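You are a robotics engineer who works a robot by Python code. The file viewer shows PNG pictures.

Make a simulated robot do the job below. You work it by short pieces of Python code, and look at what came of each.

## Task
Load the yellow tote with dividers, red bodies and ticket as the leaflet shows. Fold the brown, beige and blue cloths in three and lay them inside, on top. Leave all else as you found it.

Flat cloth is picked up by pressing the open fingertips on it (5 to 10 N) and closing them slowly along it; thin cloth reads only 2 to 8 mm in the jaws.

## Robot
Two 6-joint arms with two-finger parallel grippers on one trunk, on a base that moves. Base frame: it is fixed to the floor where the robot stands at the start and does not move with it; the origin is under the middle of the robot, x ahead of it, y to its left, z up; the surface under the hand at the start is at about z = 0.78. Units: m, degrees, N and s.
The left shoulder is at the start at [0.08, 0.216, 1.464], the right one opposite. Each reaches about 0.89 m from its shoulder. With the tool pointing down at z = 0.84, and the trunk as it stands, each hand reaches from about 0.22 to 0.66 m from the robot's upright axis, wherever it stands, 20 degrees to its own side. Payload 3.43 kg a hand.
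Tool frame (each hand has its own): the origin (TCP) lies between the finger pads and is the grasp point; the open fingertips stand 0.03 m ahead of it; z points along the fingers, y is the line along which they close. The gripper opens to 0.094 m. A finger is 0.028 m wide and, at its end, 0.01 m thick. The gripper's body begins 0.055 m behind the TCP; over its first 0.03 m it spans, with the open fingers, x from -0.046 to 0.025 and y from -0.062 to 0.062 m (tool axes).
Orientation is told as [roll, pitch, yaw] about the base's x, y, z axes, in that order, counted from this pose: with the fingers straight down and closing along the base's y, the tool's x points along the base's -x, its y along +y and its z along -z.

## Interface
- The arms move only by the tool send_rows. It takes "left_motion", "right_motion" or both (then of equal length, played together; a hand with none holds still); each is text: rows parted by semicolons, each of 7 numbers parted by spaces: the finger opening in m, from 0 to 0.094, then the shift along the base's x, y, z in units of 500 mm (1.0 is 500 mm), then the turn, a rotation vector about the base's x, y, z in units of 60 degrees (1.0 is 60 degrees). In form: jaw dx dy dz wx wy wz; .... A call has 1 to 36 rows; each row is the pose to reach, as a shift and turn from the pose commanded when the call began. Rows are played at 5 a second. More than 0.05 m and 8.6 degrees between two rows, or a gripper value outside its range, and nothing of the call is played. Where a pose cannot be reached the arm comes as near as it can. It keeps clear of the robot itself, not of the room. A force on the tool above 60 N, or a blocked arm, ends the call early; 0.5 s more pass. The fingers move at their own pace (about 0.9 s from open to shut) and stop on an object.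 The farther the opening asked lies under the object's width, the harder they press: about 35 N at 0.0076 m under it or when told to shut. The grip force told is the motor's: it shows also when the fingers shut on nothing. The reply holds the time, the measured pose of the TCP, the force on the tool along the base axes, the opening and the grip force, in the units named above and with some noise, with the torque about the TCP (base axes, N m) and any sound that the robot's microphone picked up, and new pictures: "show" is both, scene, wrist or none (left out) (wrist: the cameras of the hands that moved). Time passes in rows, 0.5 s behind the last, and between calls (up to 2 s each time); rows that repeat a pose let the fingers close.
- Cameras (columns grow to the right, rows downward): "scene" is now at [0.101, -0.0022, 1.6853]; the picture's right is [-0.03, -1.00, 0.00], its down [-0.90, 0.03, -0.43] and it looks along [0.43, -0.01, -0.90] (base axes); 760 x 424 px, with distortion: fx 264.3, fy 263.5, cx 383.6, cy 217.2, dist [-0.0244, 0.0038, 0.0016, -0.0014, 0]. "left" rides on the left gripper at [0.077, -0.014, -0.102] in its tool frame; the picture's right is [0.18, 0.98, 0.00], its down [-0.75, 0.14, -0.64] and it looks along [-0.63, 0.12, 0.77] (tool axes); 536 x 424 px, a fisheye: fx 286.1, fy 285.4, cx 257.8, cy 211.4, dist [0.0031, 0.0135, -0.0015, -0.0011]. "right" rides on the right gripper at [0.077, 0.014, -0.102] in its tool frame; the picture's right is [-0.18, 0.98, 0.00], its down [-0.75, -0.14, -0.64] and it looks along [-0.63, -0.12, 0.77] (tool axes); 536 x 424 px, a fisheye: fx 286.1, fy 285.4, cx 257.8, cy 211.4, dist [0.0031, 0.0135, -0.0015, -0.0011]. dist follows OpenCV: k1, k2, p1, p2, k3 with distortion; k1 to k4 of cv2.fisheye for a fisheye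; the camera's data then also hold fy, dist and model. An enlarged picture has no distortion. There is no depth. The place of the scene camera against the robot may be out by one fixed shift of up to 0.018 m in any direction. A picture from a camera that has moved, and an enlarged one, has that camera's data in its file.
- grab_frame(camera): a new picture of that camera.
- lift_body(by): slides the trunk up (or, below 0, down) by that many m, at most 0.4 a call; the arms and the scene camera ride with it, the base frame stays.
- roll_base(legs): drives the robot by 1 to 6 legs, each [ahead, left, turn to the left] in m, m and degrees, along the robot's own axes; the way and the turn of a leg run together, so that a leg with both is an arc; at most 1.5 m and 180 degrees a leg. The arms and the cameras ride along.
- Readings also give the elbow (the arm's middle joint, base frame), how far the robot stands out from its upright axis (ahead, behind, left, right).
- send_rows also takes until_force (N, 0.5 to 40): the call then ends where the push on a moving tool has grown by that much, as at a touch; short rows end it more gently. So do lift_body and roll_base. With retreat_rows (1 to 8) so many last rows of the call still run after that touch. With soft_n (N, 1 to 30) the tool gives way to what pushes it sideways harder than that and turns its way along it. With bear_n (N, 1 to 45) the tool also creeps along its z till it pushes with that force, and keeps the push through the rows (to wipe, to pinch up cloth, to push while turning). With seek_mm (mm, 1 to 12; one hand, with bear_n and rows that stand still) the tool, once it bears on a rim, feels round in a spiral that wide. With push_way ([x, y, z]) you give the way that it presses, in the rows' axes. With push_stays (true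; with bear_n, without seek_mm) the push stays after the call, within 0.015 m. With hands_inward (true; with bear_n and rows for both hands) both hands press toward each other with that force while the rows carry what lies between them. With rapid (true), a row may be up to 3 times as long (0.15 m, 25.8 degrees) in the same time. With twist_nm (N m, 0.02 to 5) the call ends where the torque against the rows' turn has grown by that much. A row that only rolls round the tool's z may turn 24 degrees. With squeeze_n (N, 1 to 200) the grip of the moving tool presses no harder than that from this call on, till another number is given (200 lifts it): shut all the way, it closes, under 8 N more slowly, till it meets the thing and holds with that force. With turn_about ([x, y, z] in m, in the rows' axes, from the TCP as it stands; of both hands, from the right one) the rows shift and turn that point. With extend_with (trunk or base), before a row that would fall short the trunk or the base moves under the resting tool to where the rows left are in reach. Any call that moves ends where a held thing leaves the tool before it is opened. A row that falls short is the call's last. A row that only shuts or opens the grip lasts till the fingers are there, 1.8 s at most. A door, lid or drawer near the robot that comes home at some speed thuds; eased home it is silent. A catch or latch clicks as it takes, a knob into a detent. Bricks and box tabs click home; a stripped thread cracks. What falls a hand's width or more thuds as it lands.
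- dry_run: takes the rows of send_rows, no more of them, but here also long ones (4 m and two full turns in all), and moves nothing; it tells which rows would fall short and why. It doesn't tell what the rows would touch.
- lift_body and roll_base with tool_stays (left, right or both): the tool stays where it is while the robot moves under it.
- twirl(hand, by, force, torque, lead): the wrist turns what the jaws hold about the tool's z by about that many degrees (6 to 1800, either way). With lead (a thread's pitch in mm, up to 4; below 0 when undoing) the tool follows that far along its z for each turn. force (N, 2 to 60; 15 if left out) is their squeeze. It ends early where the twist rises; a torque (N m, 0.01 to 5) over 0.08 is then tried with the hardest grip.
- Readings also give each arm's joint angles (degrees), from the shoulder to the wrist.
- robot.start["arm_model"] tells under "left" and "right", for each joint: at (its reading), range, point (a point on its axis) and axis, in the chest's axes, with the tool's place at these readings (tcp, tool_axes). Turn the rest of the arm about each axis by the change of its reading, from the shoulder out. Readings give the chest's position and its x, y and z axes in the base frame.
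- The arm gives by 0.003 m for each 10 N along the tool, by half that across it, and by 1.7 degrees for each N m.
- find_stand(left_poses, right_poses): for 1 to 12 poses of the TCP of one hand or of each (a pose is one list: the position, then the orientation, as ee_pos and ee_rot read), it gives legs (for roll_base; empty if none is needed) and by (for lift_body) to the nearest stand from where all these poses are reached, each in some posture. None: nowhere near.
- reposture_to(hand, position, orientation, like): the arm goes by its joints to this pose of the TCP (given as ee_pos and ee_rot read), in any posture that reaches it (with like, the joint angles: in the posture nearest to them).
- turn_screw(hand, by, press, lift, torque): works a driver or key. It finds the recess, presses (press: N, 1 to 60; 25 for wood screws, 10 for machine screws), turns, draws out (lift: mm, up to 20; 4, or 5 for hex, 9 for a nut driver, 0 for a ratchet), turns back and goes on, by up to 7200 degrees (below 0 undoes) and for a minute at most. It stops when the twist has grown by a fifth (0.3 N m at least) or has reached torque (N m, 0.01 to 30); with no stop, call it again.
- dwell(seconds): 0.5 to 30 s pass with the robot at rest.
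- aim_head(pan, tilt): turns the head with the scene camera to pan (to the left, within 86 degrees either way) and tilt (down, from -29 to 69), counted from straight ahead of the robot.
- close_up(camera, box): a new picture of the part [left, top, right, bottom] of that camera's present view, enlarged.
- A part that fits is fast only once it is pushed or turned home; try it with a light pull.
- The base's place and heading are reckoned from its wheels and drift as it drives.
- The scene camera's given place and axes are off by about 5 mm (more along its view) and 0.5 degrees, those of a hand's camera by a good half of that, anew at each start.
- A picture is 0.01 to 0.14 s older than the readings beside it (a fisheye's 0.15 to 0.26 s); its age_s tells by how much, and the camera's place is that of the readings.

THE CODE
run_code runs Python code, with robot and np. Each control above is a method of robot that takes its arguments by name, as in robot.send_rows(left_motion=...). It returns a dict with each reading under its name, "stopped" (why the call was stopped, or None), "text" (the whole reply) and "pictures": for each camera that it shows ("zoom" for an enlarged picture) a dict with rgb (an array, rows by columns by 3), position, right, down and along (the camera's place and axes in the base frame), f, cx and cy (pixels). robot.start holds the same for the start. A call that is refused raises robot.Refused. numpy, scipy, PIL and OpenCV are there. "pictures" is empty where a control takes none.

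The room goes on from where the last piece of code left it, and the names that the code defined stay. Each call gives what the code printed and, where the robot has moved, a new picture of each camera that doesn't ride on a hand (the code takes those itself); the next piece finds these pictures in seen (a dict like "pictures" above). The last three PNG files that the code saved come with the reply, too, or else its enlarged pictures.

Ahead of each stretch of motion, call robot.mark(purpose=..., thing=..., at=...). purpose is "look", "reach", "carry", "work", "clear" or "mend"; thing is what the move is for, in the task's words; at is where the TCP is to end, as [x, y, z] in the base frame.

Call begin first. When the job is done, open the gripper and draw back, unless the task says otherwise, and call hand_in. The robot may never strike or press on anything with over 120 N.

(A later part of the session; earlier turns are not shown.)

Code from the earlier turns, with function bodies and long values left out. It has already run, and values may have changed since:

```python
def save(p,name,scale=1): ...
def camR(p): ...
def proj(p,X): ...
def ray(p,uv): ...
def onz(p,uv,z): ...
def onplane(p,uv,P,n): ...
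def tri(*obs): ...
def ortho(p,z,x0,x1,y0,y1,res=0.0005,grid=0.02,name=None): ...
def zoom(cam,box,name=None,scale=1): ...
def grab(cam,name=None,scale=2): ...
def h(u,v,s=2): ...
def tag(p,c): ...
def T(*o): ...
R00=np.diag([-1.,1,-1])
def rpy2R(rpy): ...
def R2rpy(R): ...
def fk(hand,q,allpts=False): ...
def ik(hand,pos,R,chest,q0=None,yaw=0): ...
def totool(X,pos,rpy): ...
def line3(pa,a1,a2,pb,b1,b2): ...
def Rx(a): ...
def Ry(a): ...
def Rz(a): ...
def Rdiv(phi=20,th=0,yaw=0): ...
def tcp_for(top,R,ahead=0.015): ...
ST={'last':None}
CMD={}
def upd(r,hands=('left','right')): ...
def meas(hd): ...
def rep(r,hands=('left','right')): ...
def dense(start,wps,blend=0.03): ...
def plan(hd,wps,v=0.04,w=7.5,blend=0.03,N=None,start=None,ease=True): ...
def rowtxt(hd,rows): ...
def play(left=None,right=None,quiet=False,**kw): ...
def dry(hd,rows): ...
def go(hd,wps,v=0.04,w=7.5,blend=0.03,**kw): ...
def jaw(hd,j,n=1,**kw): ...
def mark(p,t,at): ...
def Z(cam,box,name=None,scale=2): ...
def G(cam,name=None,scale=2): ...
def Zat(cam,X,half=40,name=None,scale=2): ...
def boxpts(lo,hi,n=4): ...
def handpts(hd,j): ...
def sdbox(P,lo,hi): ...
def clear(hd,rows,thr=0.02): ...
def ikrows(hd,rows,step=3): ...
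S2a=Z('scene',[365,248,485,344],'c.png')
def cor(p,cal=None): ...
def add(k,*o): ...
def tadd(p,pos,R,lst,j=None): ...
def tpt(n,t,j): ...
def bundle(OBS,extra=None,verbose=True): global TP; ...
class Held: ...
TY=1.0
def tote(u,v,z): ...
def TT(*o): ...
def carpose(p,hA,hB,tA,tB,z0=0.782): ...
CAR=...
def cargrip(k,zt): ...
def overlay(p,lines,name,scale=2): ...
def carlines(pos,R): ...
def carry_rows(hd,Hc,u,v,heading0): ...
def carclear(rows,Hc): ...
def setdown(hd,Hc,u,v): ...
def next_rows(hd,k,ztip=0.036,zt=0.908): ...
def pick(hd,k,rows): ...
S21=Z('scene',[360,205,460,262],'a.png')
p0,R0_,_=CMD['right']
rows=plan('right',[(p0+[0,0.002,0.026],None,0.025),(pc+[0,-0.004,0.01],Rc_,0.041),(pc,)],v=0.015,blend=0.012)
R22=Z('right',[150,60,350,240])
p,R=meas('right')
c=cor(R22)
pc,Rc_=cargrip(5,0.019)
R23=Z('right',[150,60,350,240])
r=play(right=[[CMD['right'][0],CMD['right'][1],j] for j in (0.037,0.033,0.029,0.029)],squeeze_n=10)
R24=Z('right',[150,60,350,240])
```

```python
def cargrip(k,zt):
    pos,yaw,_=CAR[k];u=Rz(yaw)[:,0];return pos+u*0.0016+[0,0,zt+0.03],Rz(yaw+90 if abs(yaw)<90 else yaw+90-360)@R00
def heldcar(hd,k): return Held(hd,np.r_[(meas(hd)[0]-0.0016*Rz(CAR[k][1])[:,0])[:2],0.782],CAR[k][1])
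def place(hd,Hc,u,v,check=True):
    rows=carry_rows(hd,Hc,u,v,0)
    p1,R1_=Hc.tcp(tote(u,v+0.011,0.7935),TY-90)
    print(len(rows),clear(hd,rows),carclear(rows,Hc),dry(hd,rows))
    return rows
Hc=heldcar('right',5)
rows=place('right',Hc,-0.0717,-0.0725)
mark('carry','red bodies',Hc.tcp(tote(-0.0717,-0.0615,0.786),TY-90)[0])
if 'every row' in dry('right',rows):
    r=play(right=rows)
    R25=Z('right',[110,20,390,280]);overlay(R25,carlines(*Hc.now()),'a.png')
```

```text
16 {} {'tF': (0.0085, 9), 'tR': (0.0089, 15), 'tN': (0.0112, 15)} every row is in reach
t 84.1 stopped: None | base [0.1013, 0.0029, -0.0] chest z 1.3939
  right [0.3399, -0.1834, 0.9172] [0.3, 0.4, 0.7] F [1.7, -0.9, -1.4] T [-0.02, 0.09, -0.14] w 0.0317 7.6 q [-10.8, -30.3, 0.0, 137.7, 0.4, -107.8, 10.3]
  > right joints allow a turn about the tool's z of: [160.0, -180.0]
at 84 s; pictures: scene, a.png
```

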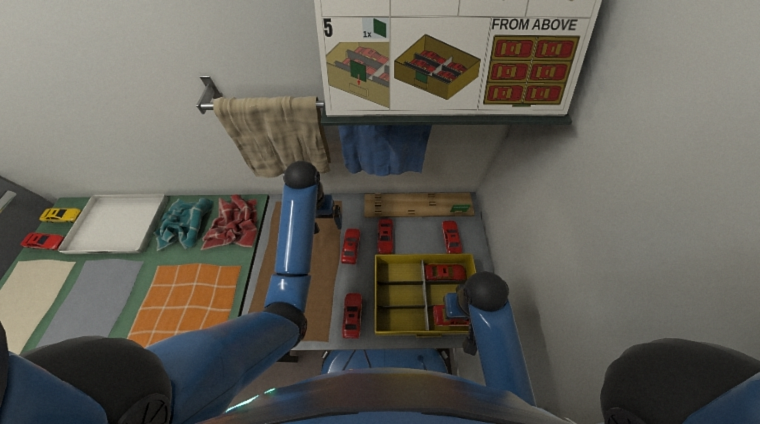

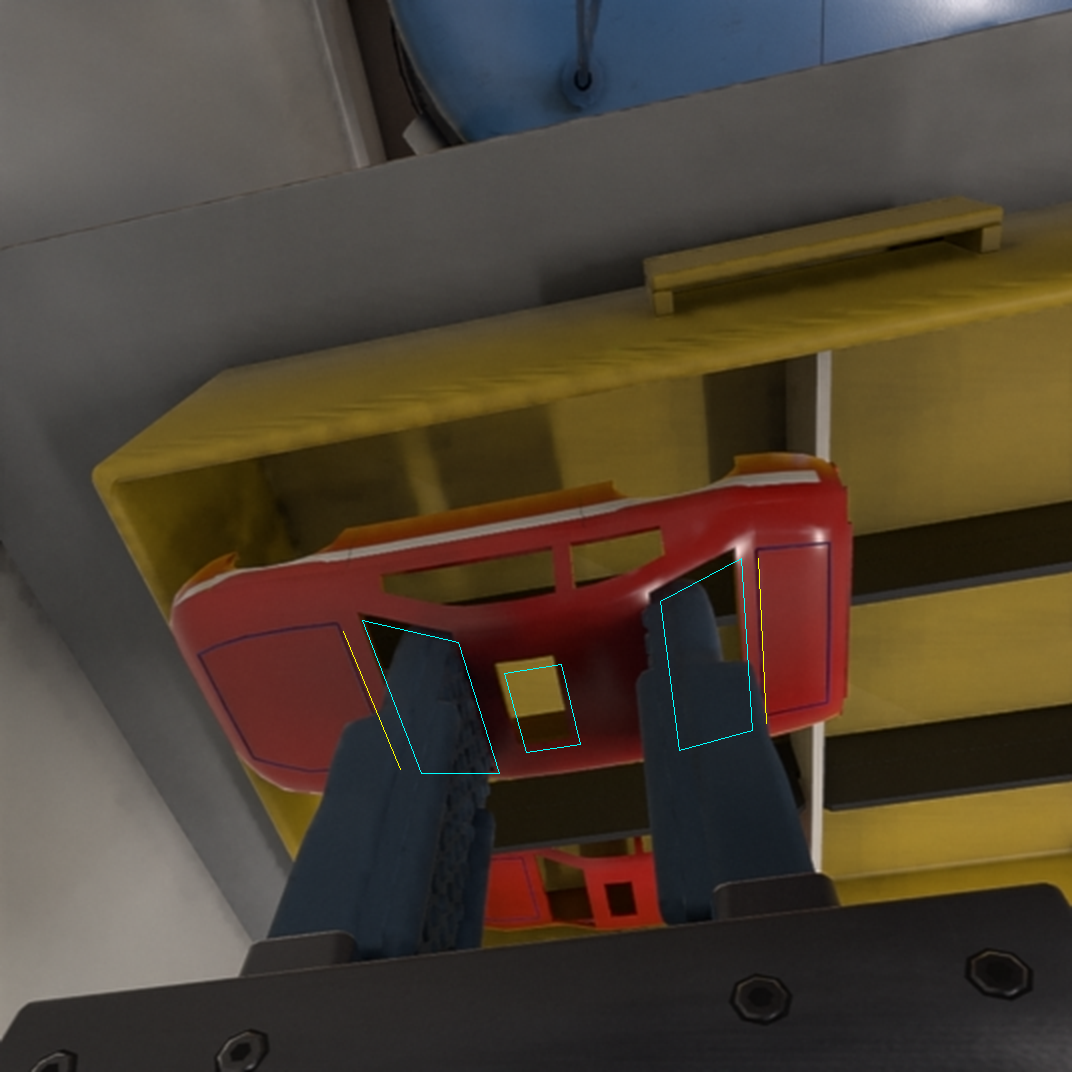

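```python
r=setdown('right',Hc,-0.0717,-0.0725)
mark('clear','red bodies',CMD['right'][0]+[0,0,0.07])
r=jaw('right',0.039)
R26=Z('right',[250,0,480,200],'a.png')
rows=next_rows('right',6,0.037);print(len(rows),clear('right',rows))
mark('reach','red bodies',cargrip(6,0.019)[0])
r=play(right=rows)
r=robot.dwell(seconds=0.5);ST['last']=r
R27=Z('right',[150,60,350,240]);overlay(R27,carlines(CAR[6][0],Rz(CAR[6][1])),'b.png')
S27=Z('scene',[365,240,495,344],'c.png')
```

```text
t 86.6 stopped: None | base [0.1014, 0.0029, -0.0] chest z 1.3939
  right [0.3403, -0.1836, 0.8354] [0.3, 0.5, 0.8] F [-0.5, -2.2, -2.0] T [0.31, -0.13, -0.09] w 0.0319 6.7 q [-10.8, -31.0, 0.0, 123.4, 0.3, -92.8, 10.0]
  > right joints allow a turn about the tool's z of: [160.0, -180.0]
bottom [ 0.3401 -0.1818  0.7862]
t 87.2 stopped: None | base [0.1014, 0.0029, -0.0] chest z 1.394
  right [0.3394, -0.1836, 0.835] [0.2, 0.5, 0.8] F [-0.4, -2.1, -1.4] T [0.27, -0.13, -0.05] w 0.0387 0.0 q [-10.8, -31.1, 0.0, 123.4, 0.3, -92.6, 10.0]
  > right joints allow a turn about the tool's z of: [160.0, -180.0]
17 {('fing', 'tN'): (0.0172, 2), ('fing', 'tF'): (0.0179, 9)}
t 91.0 stopped: None | base [0.1013, 0.0029, -0.0] chest z 1.3939
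  right [0.5989, -0.2263, 0.8491] [0.0, 0.1, 93.3] F [-0.8, -3.1, -2.0] T [0.29, -0.13, -0.08] w 0.0418 0.0 q [1.5, 9.9, 0.0, 88.7, -0.1, -98.6, -94.9]
  > right joints allow a turn about the tool's z of: [260.0, -70.0]
at 92 s; pictures: scene, a.png, b.png, c.png
```

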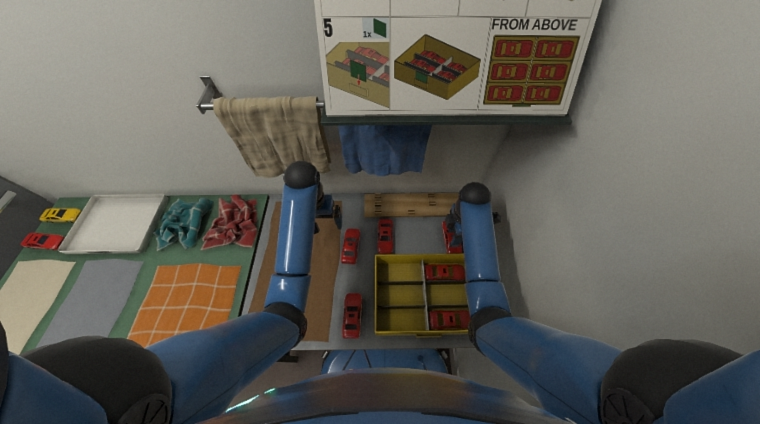

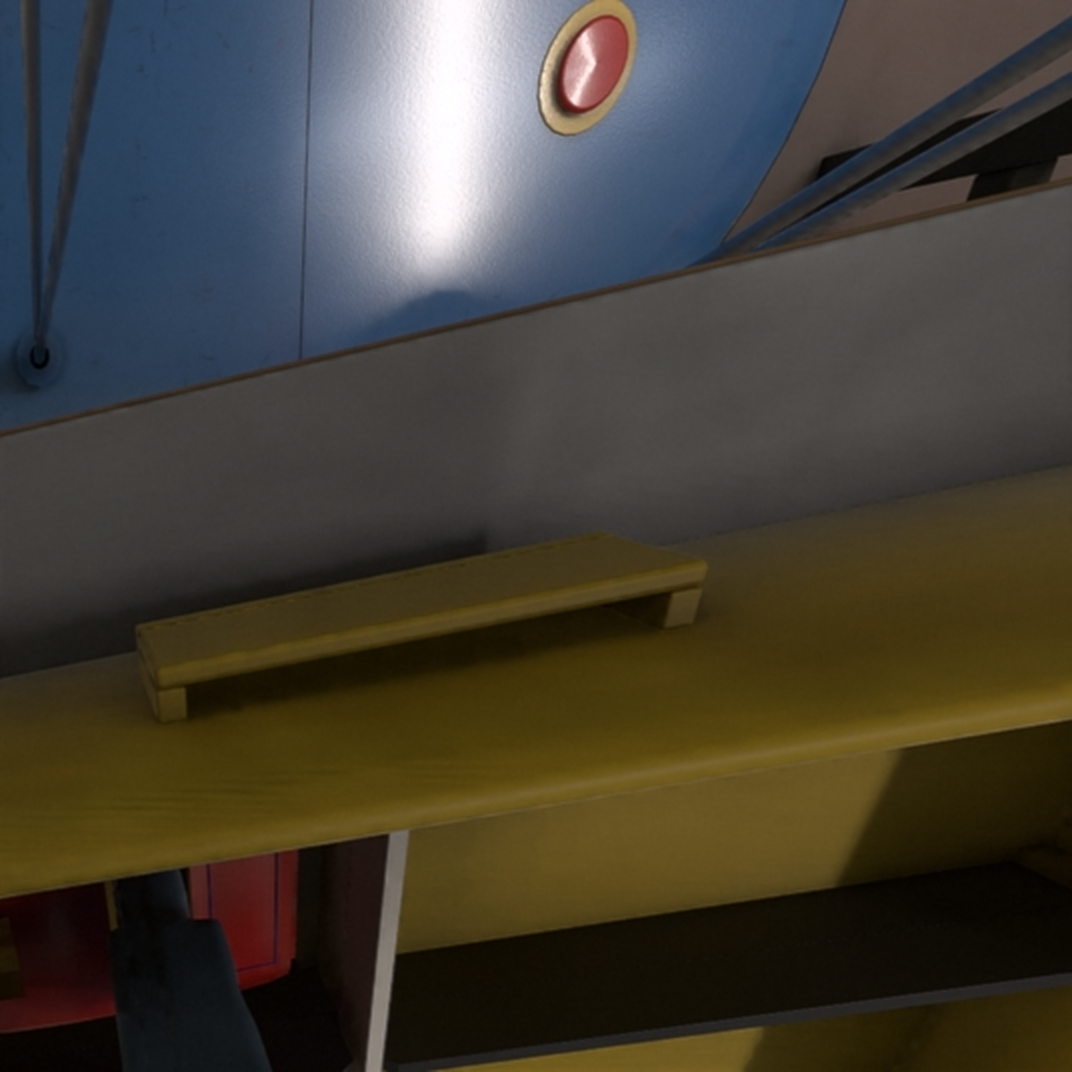

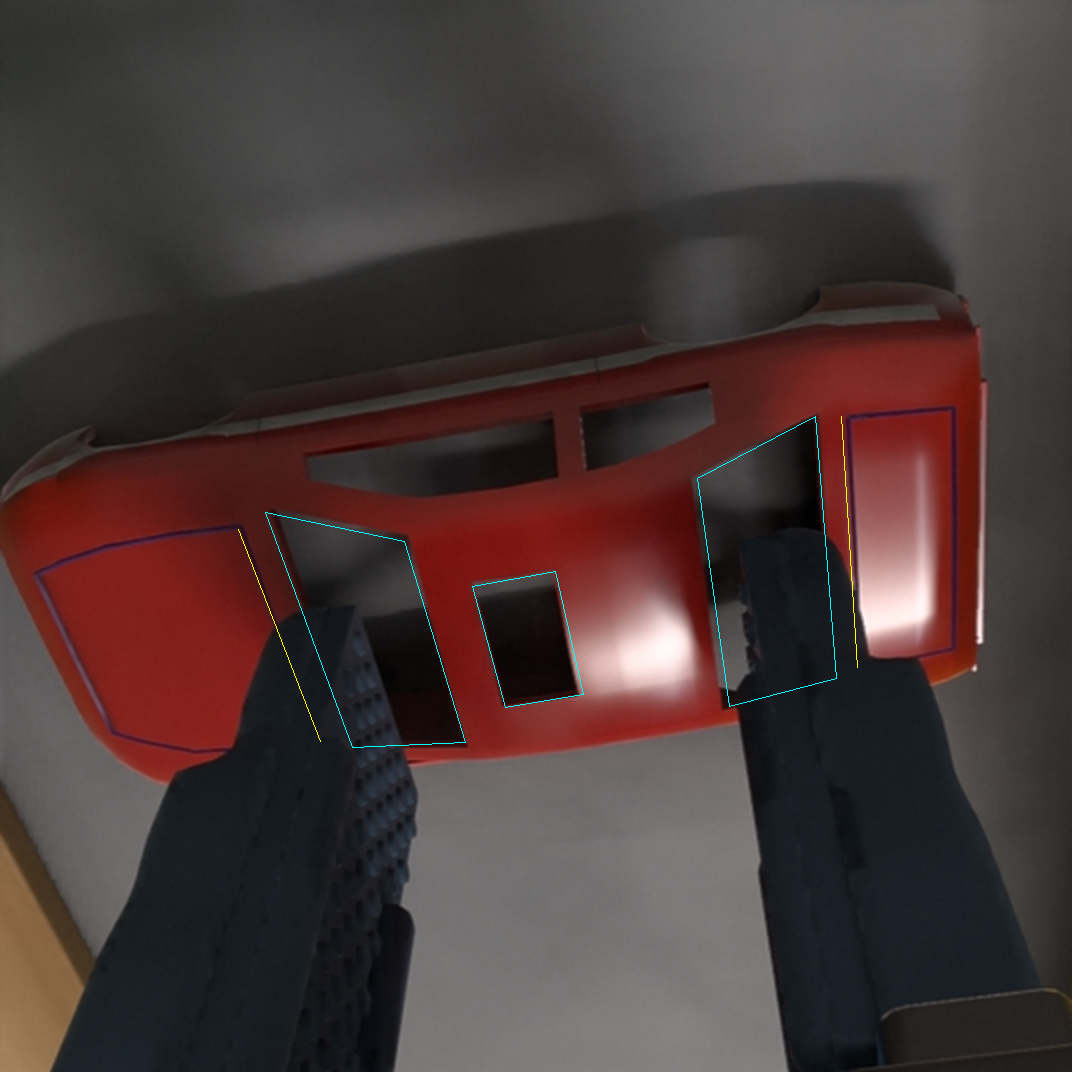

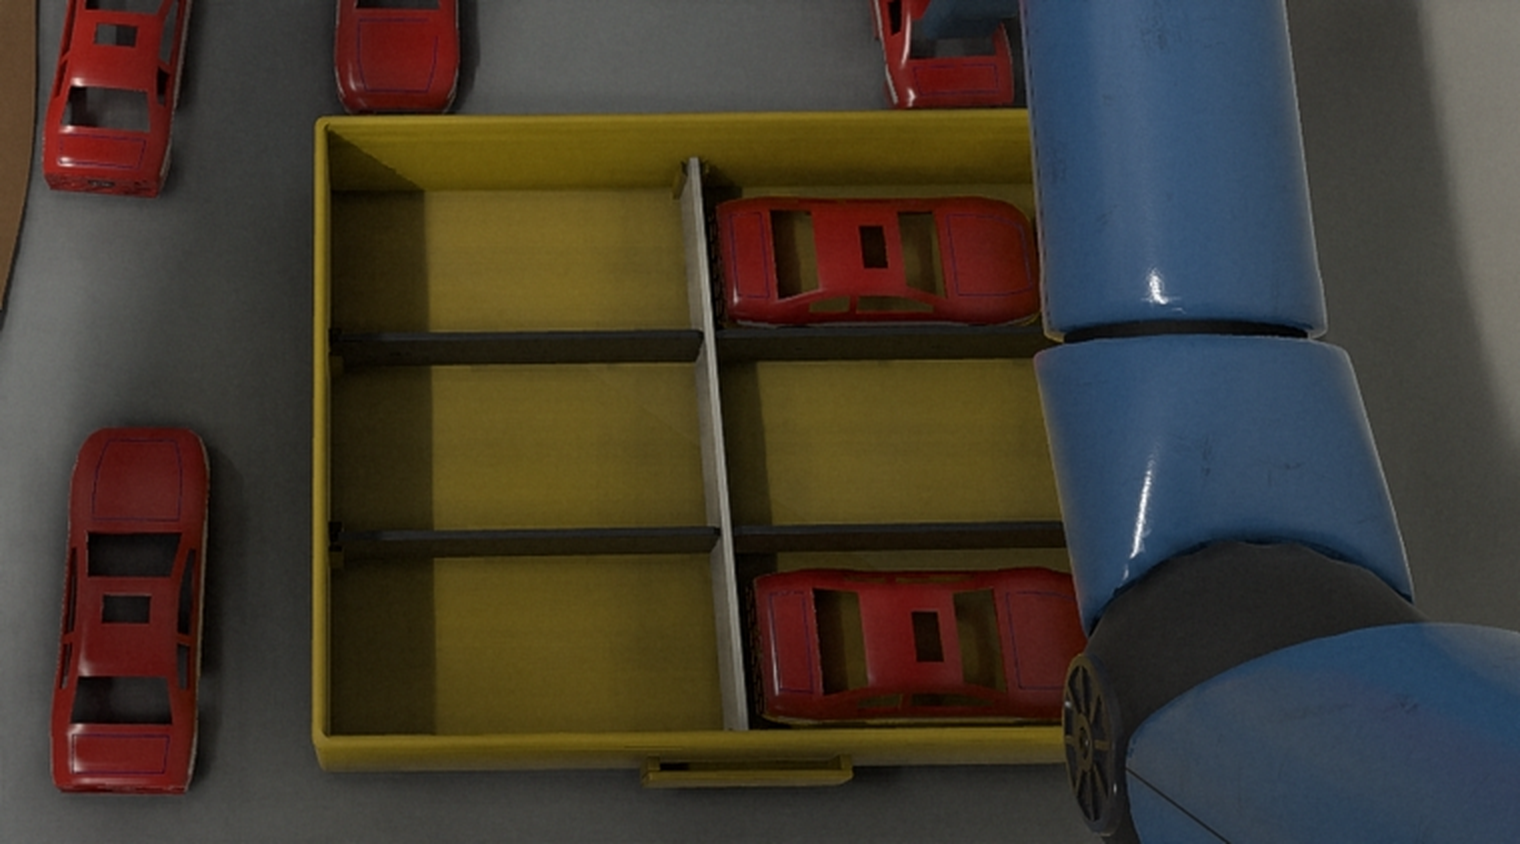

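```python
def pinch(hd,k):
    pc,Rc_=cargrip(k,0.019)
    r=go(hd,[(pc,Rc_,0.041)],v=0.004,until_force=5,quiet=True)
    if r['stopped']: rep(r,(hd,));return None
    r=play(**{hd:[[CMD[hd][0],CMD[hd][1],j] for j in (0.037,0.033,0.029,0.029)]},squeeze_n=10)
    return heldcar(hd,k) if 0.0305<r[hd+'_width']<0.036 and r[hd+'_grasp_force']>4 else None
Hc=pinch('right',6)
R28=Z('right',[150,60,350,240]);overlay(R28,carlines(CAR[6][0],Rz(CAR[6][1])),'a.png')
if Hc:
    rows=place('right',Hc,0,-0.0725)
    mark('carry','red bodies',Hc.tcp(tote(0,-0.0615,0.786),TY-90)[0])
    r=play(right=rows)
    R29=Z('right',[110,20,390,280]);overlay(R29,carlines(*Hc.now()),'b.png')
```

```text
t 94.5 stopped: None | base [0.1013, 0.0029, -0.0] chest z 1.394
  right [0.5998, -0.2263, 0.8315] [0.0, 0.1, 93.8] F [-0.7, -2.2, -0.7] T [0.18, -0.12, -0.12] w 0.0319 7.3 q [1.5, 10.0, 0.0, 85.3, -0.1, -95.4, -95.3]
  > right joints allow a turn about the tool's z of: [260.0, -70.0]
16 {} {'tF': (0.0083, 11), 'tR': (0.0081, 13)} every row is in reach
t 98.2 stopped: None | base [0.1014, 0.0029, -0.0] chest z 1.3939
  right [0.4119, -0.1819, 0.9179] [0.1, 0.3, 0.8] F [-0.4, -3.4, -3.8] T [0.28, -0.15, -0.08] w 0.0319 6.8 q [-8.1, -17.5, 0.0, 129.7, 0.1, -112.5, 7.3]
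  > right joints allow a turn about the tool's z of: [160.0, -180.0]
at 98 s; pictures: scene, a.png, b.png
```

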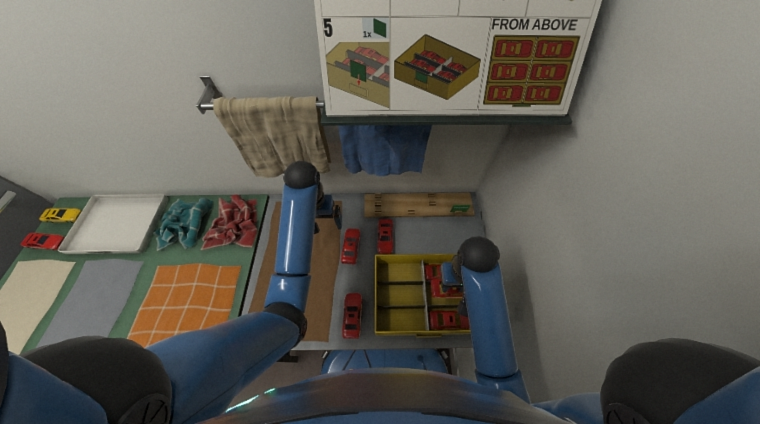

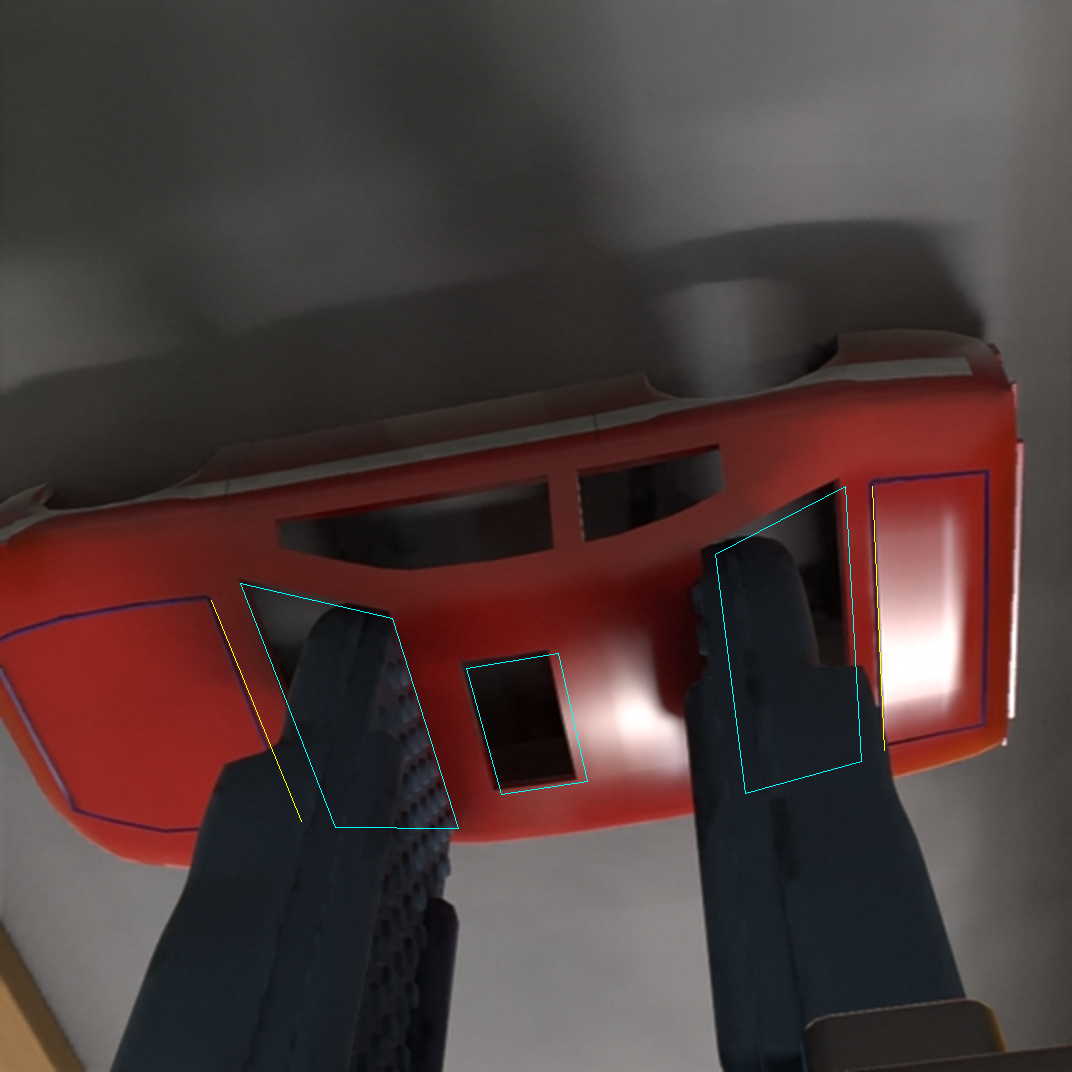

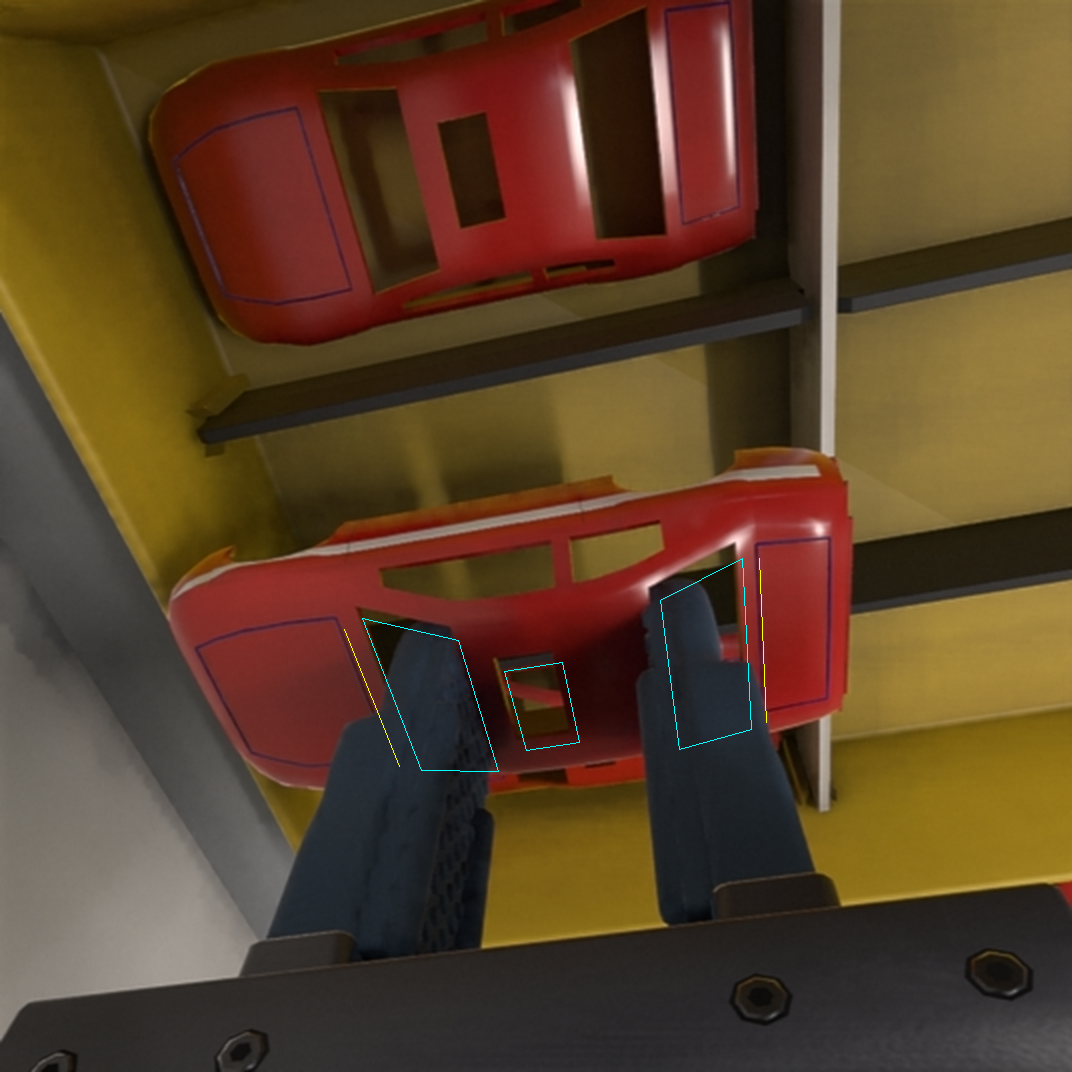

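```python
r=setdown('right',Hc,0,-0.0725)
mark('clear','red bodies',CMD['right'][0]+[0,0,0.07])
r=jaw('right',0.039)
S30=Z('scene',[408,322,452,346],'a.png');S30b=Z('scene',[440,195,484,222],'b.png')
c=cor(R26)
Wp=tote(-0.1095,0,0.8);Wn=Rz(TY)[:,0]
for n,uv in dict(ribRin=(186,719),ribRout=(160,722),ribLin=(665,628),ribLout=(693,624)).items(): print(n,onplane(c,h(*uv),Wp,Wn))
for n,o in dict(frontTopL=[(S2a,684,769),(R26,706,566)],frontTopR=[(S2a,906,765),(R26,157,678)],botL=[(S2a,677,783),(R26,605,533)],botR=[(S2a,897,779),(R26,136,628)],ribL=[(S2a,697,753),(R26,665,628)],ribR=[(S2a,892,749),(R26,186,719)]).items(): print(n,*TT(*o))
```

```text
t 100.6 stopped: None | base [0.1014, 0.0029, -0.0] chest z 1.394
  right [0.4117, -0.182, 0.8355] [0.1, 0.4, 0.9] F [0.2, -2.1, 0.3] T [0.3, 0.05, -0.06] w 0.0319 6.9 q [-8.0, -19.4, 0.0, 116.2, 0.1, -97.1, 7.2]
  > right joints allow a turn about the tool's z of: [160.0, -180.0]
bottom [ 0.4114 -0.1803  0.786 ]
t 101.2 stopped: None | base [0.1013, 0.0029, -0.0] chest z 1.3939
  right [0.4118, -0.1821, 0.8351] [0.1, 0.3, 0.9] F [0.7, -2.0, 0.0] T [0.28, 0.05, -0.06] w 0.0389 0.0 q [-8.0, -19.4, 0.0, 116.1, 0.1, -97.0, 7.2]
  > right joints allow a turn about the tool's z of: [160.0, -180.0]
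ribRin [ 0.3019 -0.1515  0.8136]
ribRout [ 0.3019 -0.1553  0.8128]
ribLin [ 0.3007 -0.084   0.8136]
ribLout [ 0.3006 -0.0806  0.8141]
frontTopL [ 0.2929 -0.0856  0.8199] [0.0013, 0.0013]
frontTopR [ 0.2952 -0.1562  0.8166] [0.001, 0.001]
botL [ 0.2917 -0.0859  0.7966] [0.0006, 0.0006]
botR [ 0.2929 -0.1569  0.797 ] [0.0009, 0.0009]
ribL [ 0.2982 -0.0899  0.8222] [0.0005, 0.0005]
ribR [ 0.3003 -0.1523  0.8186] [0.0002, 0.0002]
at 101 s; pictures: scene, a.png, b.png
```

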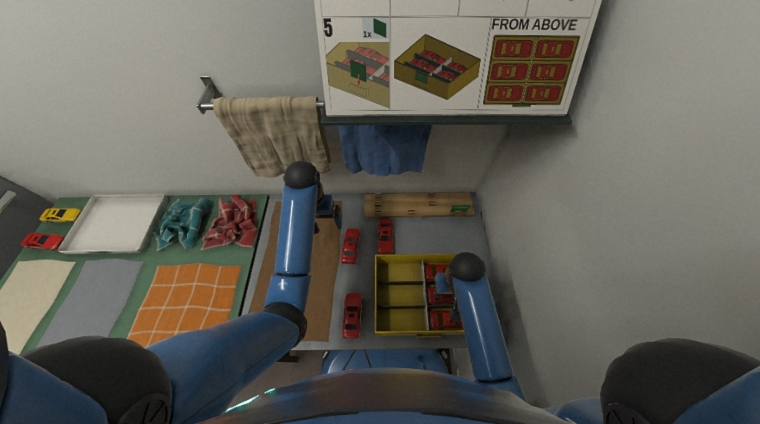

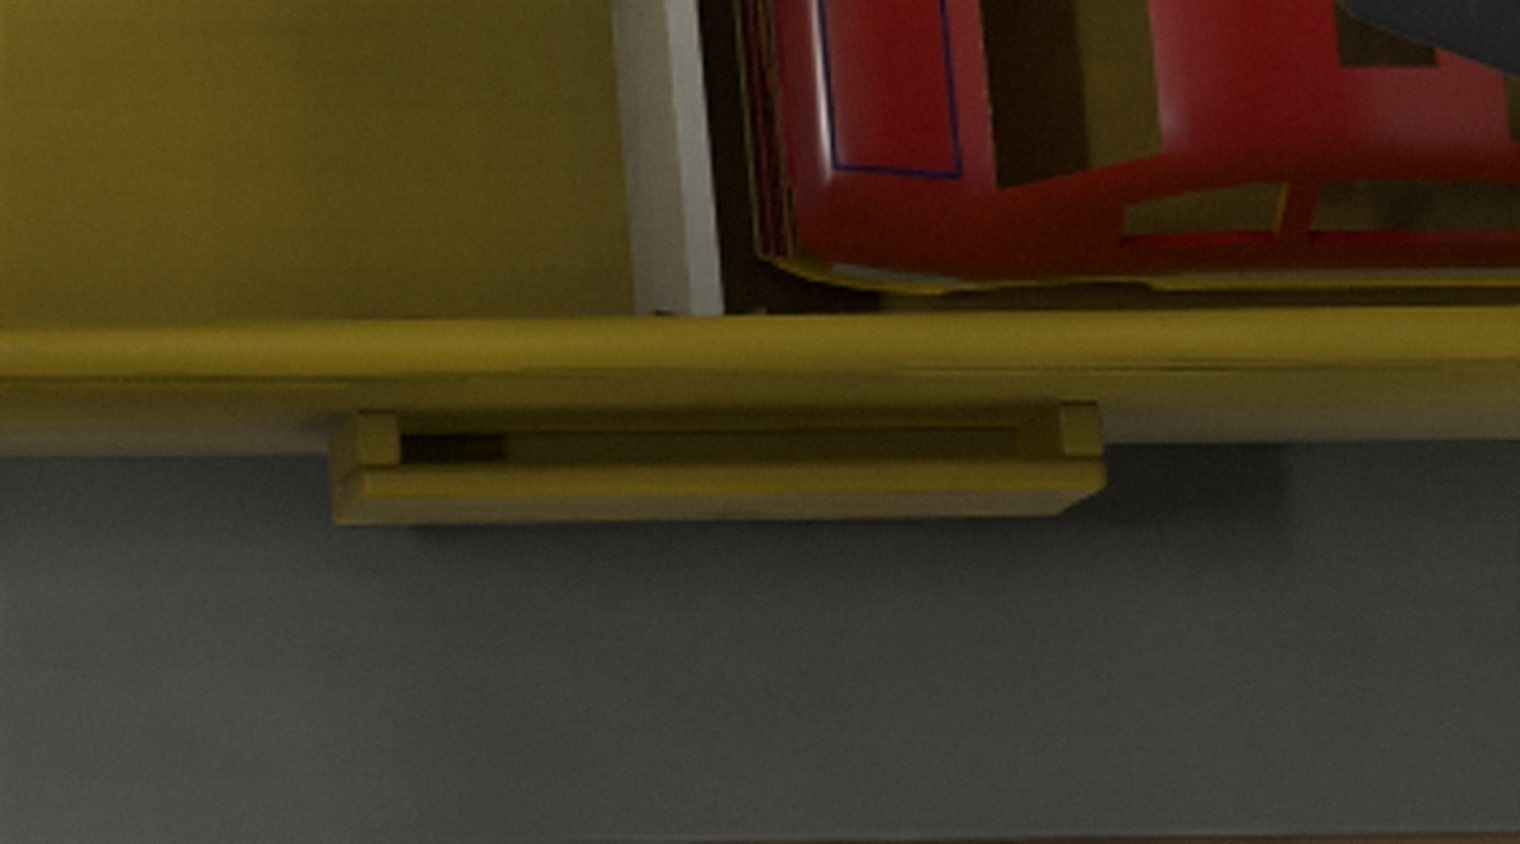

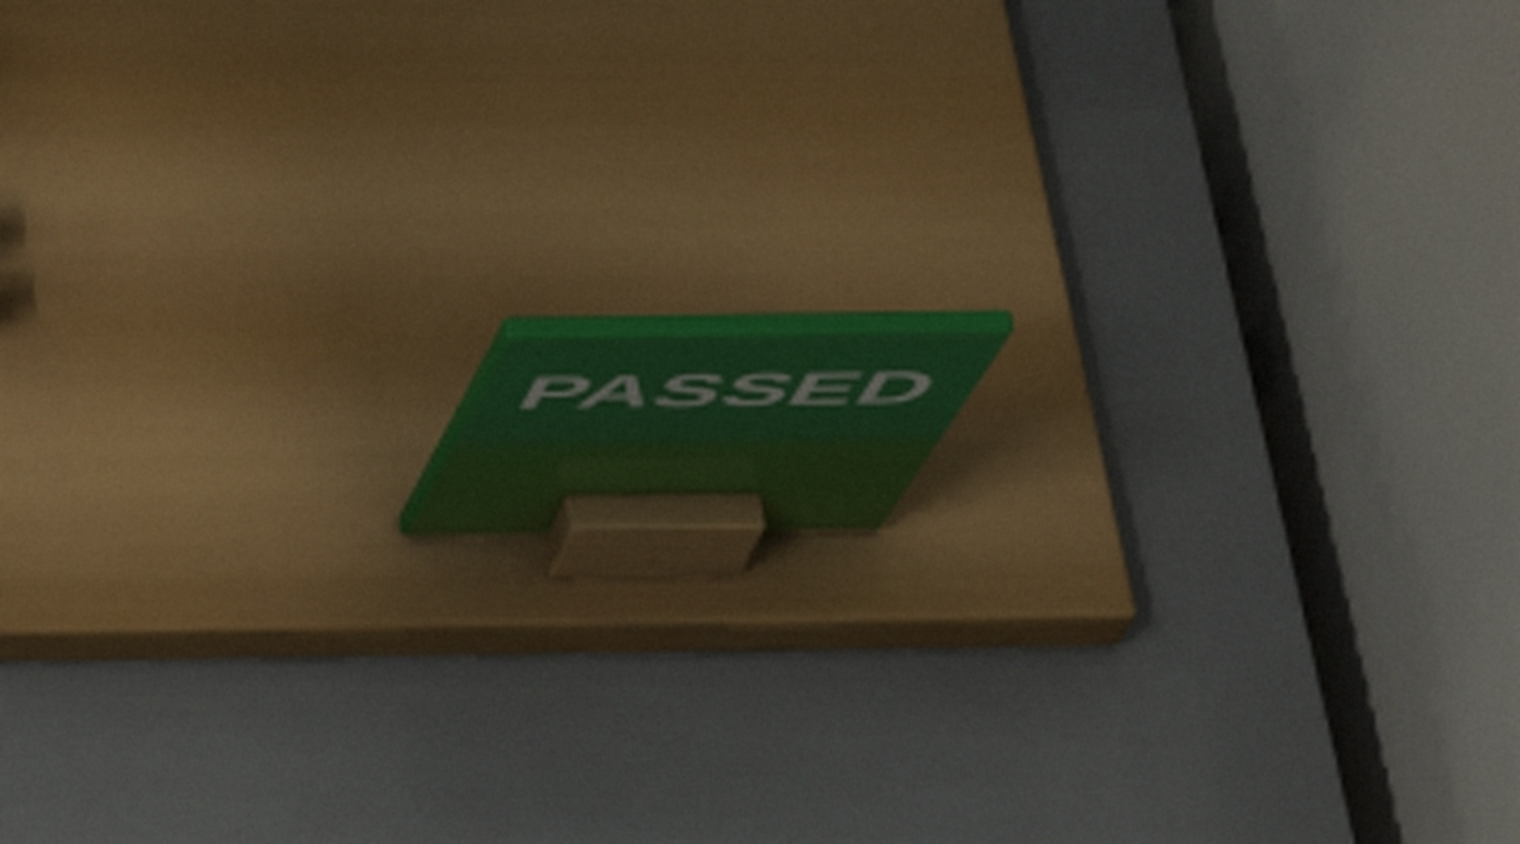

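```python
c=cor(S30b);tb=[onz(c,h(*uv),0.7902) for uv in [(404,533),(880,528)]];print(tb,[onz(c,h(*uv),0.8455) for uv in [(503,326),(1012,320)]])
tk=(tb[0]+tb[1])/2+[0.0012,0,0];tyaw=np.degrees(np.arctan2(tb[1][0]-tb[0][0],tb[0][1]-tb[1][1]));print(tk,tyaw,np.linalg.norm(tb[0]-tb[1]))
Rt=Rz(-90+tyaw)@R00
p0,R0_,_=CMD['right'];ht=np.r_[tk[:2]-[0.002,0],0.892]
wr=[(p0+[0,0,0.022],),(np.r_[p0[:2],0.908],Rz(-5)@R00),([0.66,-0.25,0.912],Rz(-80)@R00,0.03),(ht,Rt)]
pc,Rc_=cargrip(2,0.037);p0=CMD['left'][0]
wl=[(pc+[0.003,0.008,0.04],Rz(75)@R00,0.041),(pc+[0,0,0.012],Rc_),(pc,)]
rr_=plan('right',wr,v=[0.015,0.035,0.045,0.03],blend=0.015);rl=plan('left',wl,v=[0.04,0.03,0.015],blend=0.015,N=len(rr_))
print(len(rr_),clear('right',rr_),clear('left',rl),dry('right',rr_),dry('left',rl))
tp=np.array([0.297,-0.121,0.905])
print(robot.dry_run(right_motion=rowtxt('right',[[tp,Rt,0.0],[tp-[0,0,0.02],Rt,0]]))['text'])
```

```text
[array([ 0.7093, -0.2334,  0.7902]), array([ 0.7102, -0.2922,  0.7902])] [array([ 0.7045, -0.2325,  0.8455]), array([ 0.7055, -0.2921,  0.8455])]
[ 0.7109 -0.2628  0.7902] 0.8807419239125464 0.058860811005146764
16 {('fing', 'tF'): (0.0195, 6), ('fing', 'ticket'): (0.0185, 15)} {} every row is in reach every row is in reach
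every row is in reach
at 101 s; pictures: scene
```

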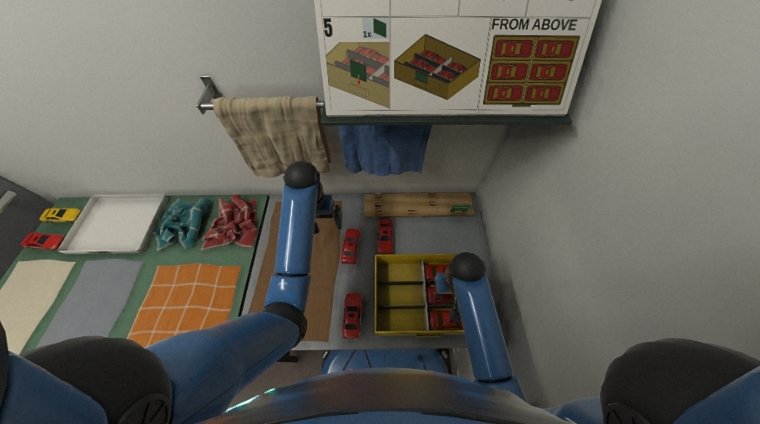

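```python
mark('reach','red bodies',cargrip(2,0.019)[0])
r=play(left=rl,right=rr_)
r=robot.dwell(seconds=0.5);ST['last']=r
L31=Z('left',[166,60,366,240]);overlay(L31,carlines(CAR[2][0],Rz(CAR[2][1])),'a.png')
R31=Z('right',[130,40,370,260],'b.png');S31=Z('scene',[330,240,495,344],'c.png')
```

```text
t 104.9 stopped: None | base [0.1013, 0.0029, -0.0] chest z 1.3939
  left [0.5667, 0.1164, 0.8482] [0.1, -0.2, 85.5] F [1.1, -0.4, 2.0] T [0.18, 0.25, -0.04] w 0.04 0.0 q [-14.6, 6.8, 0.0, 92.5, -0.2, -99.4, 100.0]
  right [0.709, -0.2623, 0.8922] [-0.2, 0.1, -89.5] F [-2.1, -1.9, -1.0] T [0.2, -0.31, 0.05] w 0.0299 0.0 q [5.2, 29.6, 0.0, 67.1, 0.1, -96.9, 84.3]
  > left joints allow a turn about the tool's z of: [270.0, -70.0]
  > right joints allow a turn about the tool's z of: [80.0, -250.0]
at 105 s; pictures: scene, a.png, b.png, c.png
```

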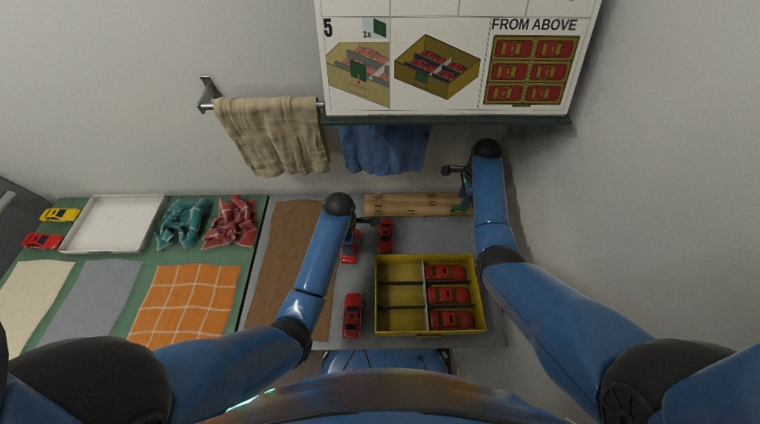

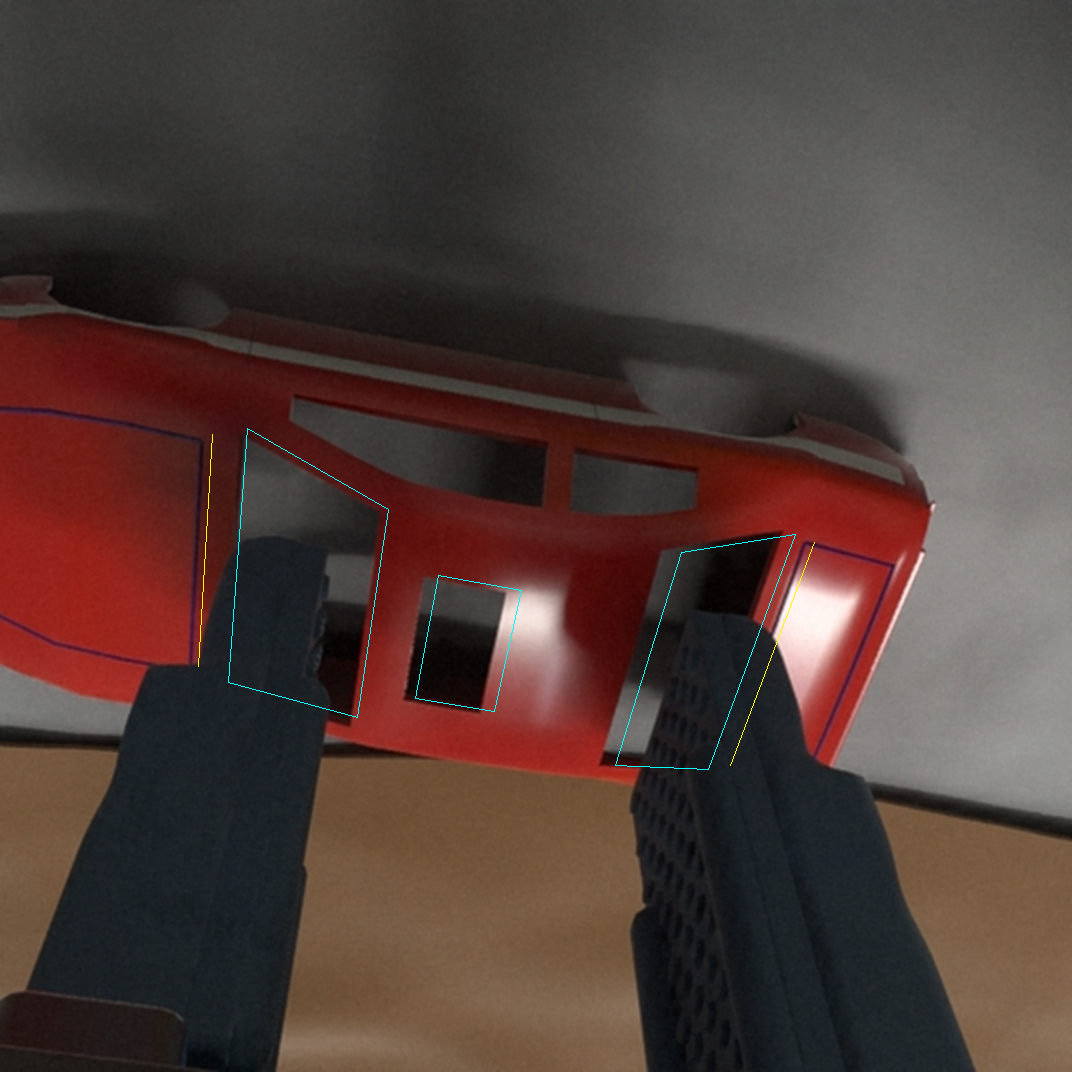

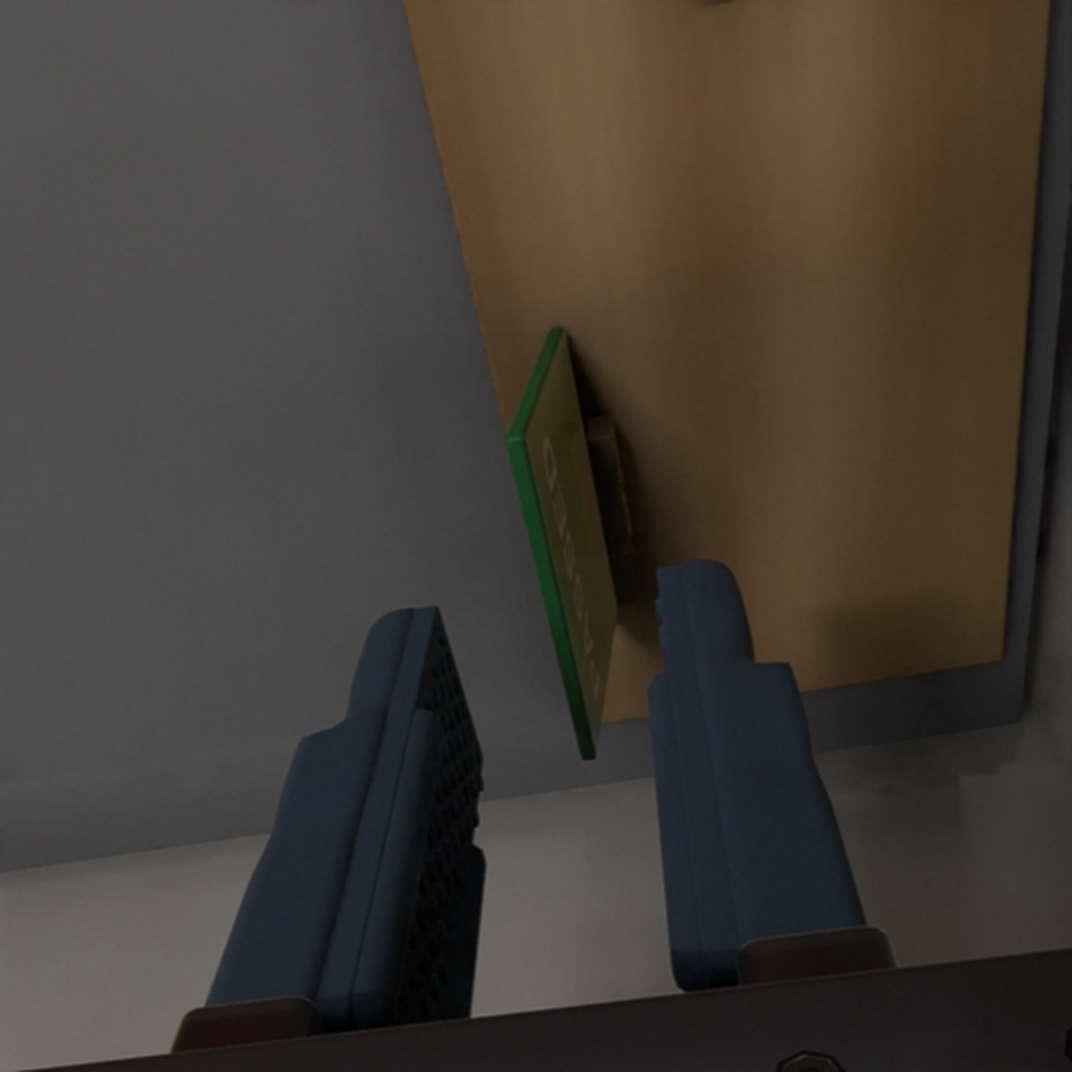

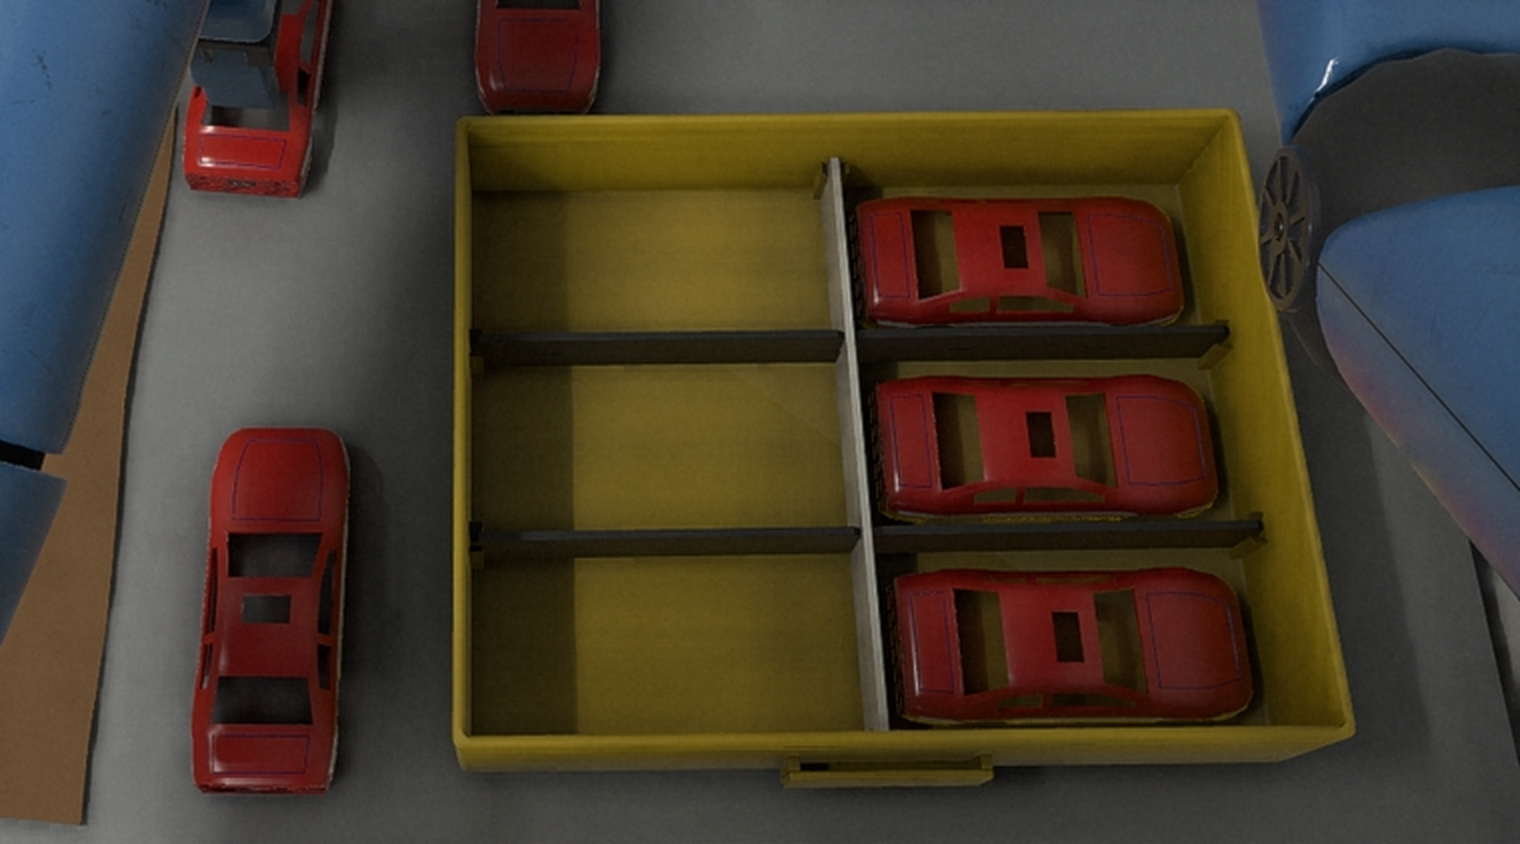

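```python
def refine(p,k,sun):
    c=cor(p);m=np.mean([onz(c,h(*uv),0.813) for uv in sun],0);new=m-0.0055*Rz(CAR[k][1])[:,0];new[2]=0.782
    print('shift',(new-CAR[k][0])*1000);return new
CAR[2]=(refine(L31,2,[(422,577),(506,592),(482,711),(406,699)]),CAR[2][1],0)
def pinch(hd,k):
    pc,Rc_=cargrip(k,0.019);p1,_=cargrip(k,0.033)
    r=go(hd,[(p1,Rc_,0.041),(pc,)],v=0.004,blend=0.001,until_force=5,quiet=True)
    if r['stopped']: rep(r,(hd,));return None
    r=play(**{hd:[[CMD[hd][0],CMD[hd][1],j] for j in (0.037,0.033,0.029,0.029)]},squeeze_n=10)
    return heldcar(hd,k) if 0.0305<r[hd+'_width']<0.036 and r[hd+'_grasp_force']>4 else None
Hc=pinch('left',2)
L32=Z('left',[166,60,366,240]);overlay(L32,carlines(CAR[2][0],Rz(CAR[2][1])),'a.png')
if Hc:
    rows=place('left',Hc,0.0717,0.0725)
    mark('carry','red bodies',Hc.tcp(tote(0.0717,0.0835,0.786),TY-90)[0])
    if 'every row' in dry('left',rows):
        r=play(left=rows)
        L33=Z('left',[126,20,406,280]);overlay(L33,carlines(*Hc.now()),'b.png')
```

```text
shift [1.6074 0.2684 0.    ]
t 108.3 stopped: None | base [0.1013, 0.0029, -0.0] chest z 1.3939
  left [0.5683, 0.1169, 0.8306] [0.1, -0.2, 85.4] F [1.7, -0.6, 0.8] T [0.23, 0.24, -0.07] w 0.0317 9.7 q [-14.5, 7.0, 0.0, 89.1, -0.2, -96.2, 99.8]
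  > left joints allow a turn about the tool's z of: [270.0, -70.0]
15 {} {'tF': (0.0081, 13), 'tL': (0.008, 13)} every row is in reach
t 111.7 stopped: None | base [0.1014, 0.0029, -0.0] chest z 1.3939
  left [0.4804, -0.0363, 0.9162] [0.0, -0.4, 1.1] F [2.6, 0.3, -2.0] T [-0.06, 0.43, -0.05] w 0.0317 9.2 q [-40.3, 7.1, 0.0, 104.5, -0.3, -111.3, 41.3]
  > left joints allow a turn about the tool's z of: [210.0, -130.0]
at 112 s; pictures: scene, a.png, b.png
```

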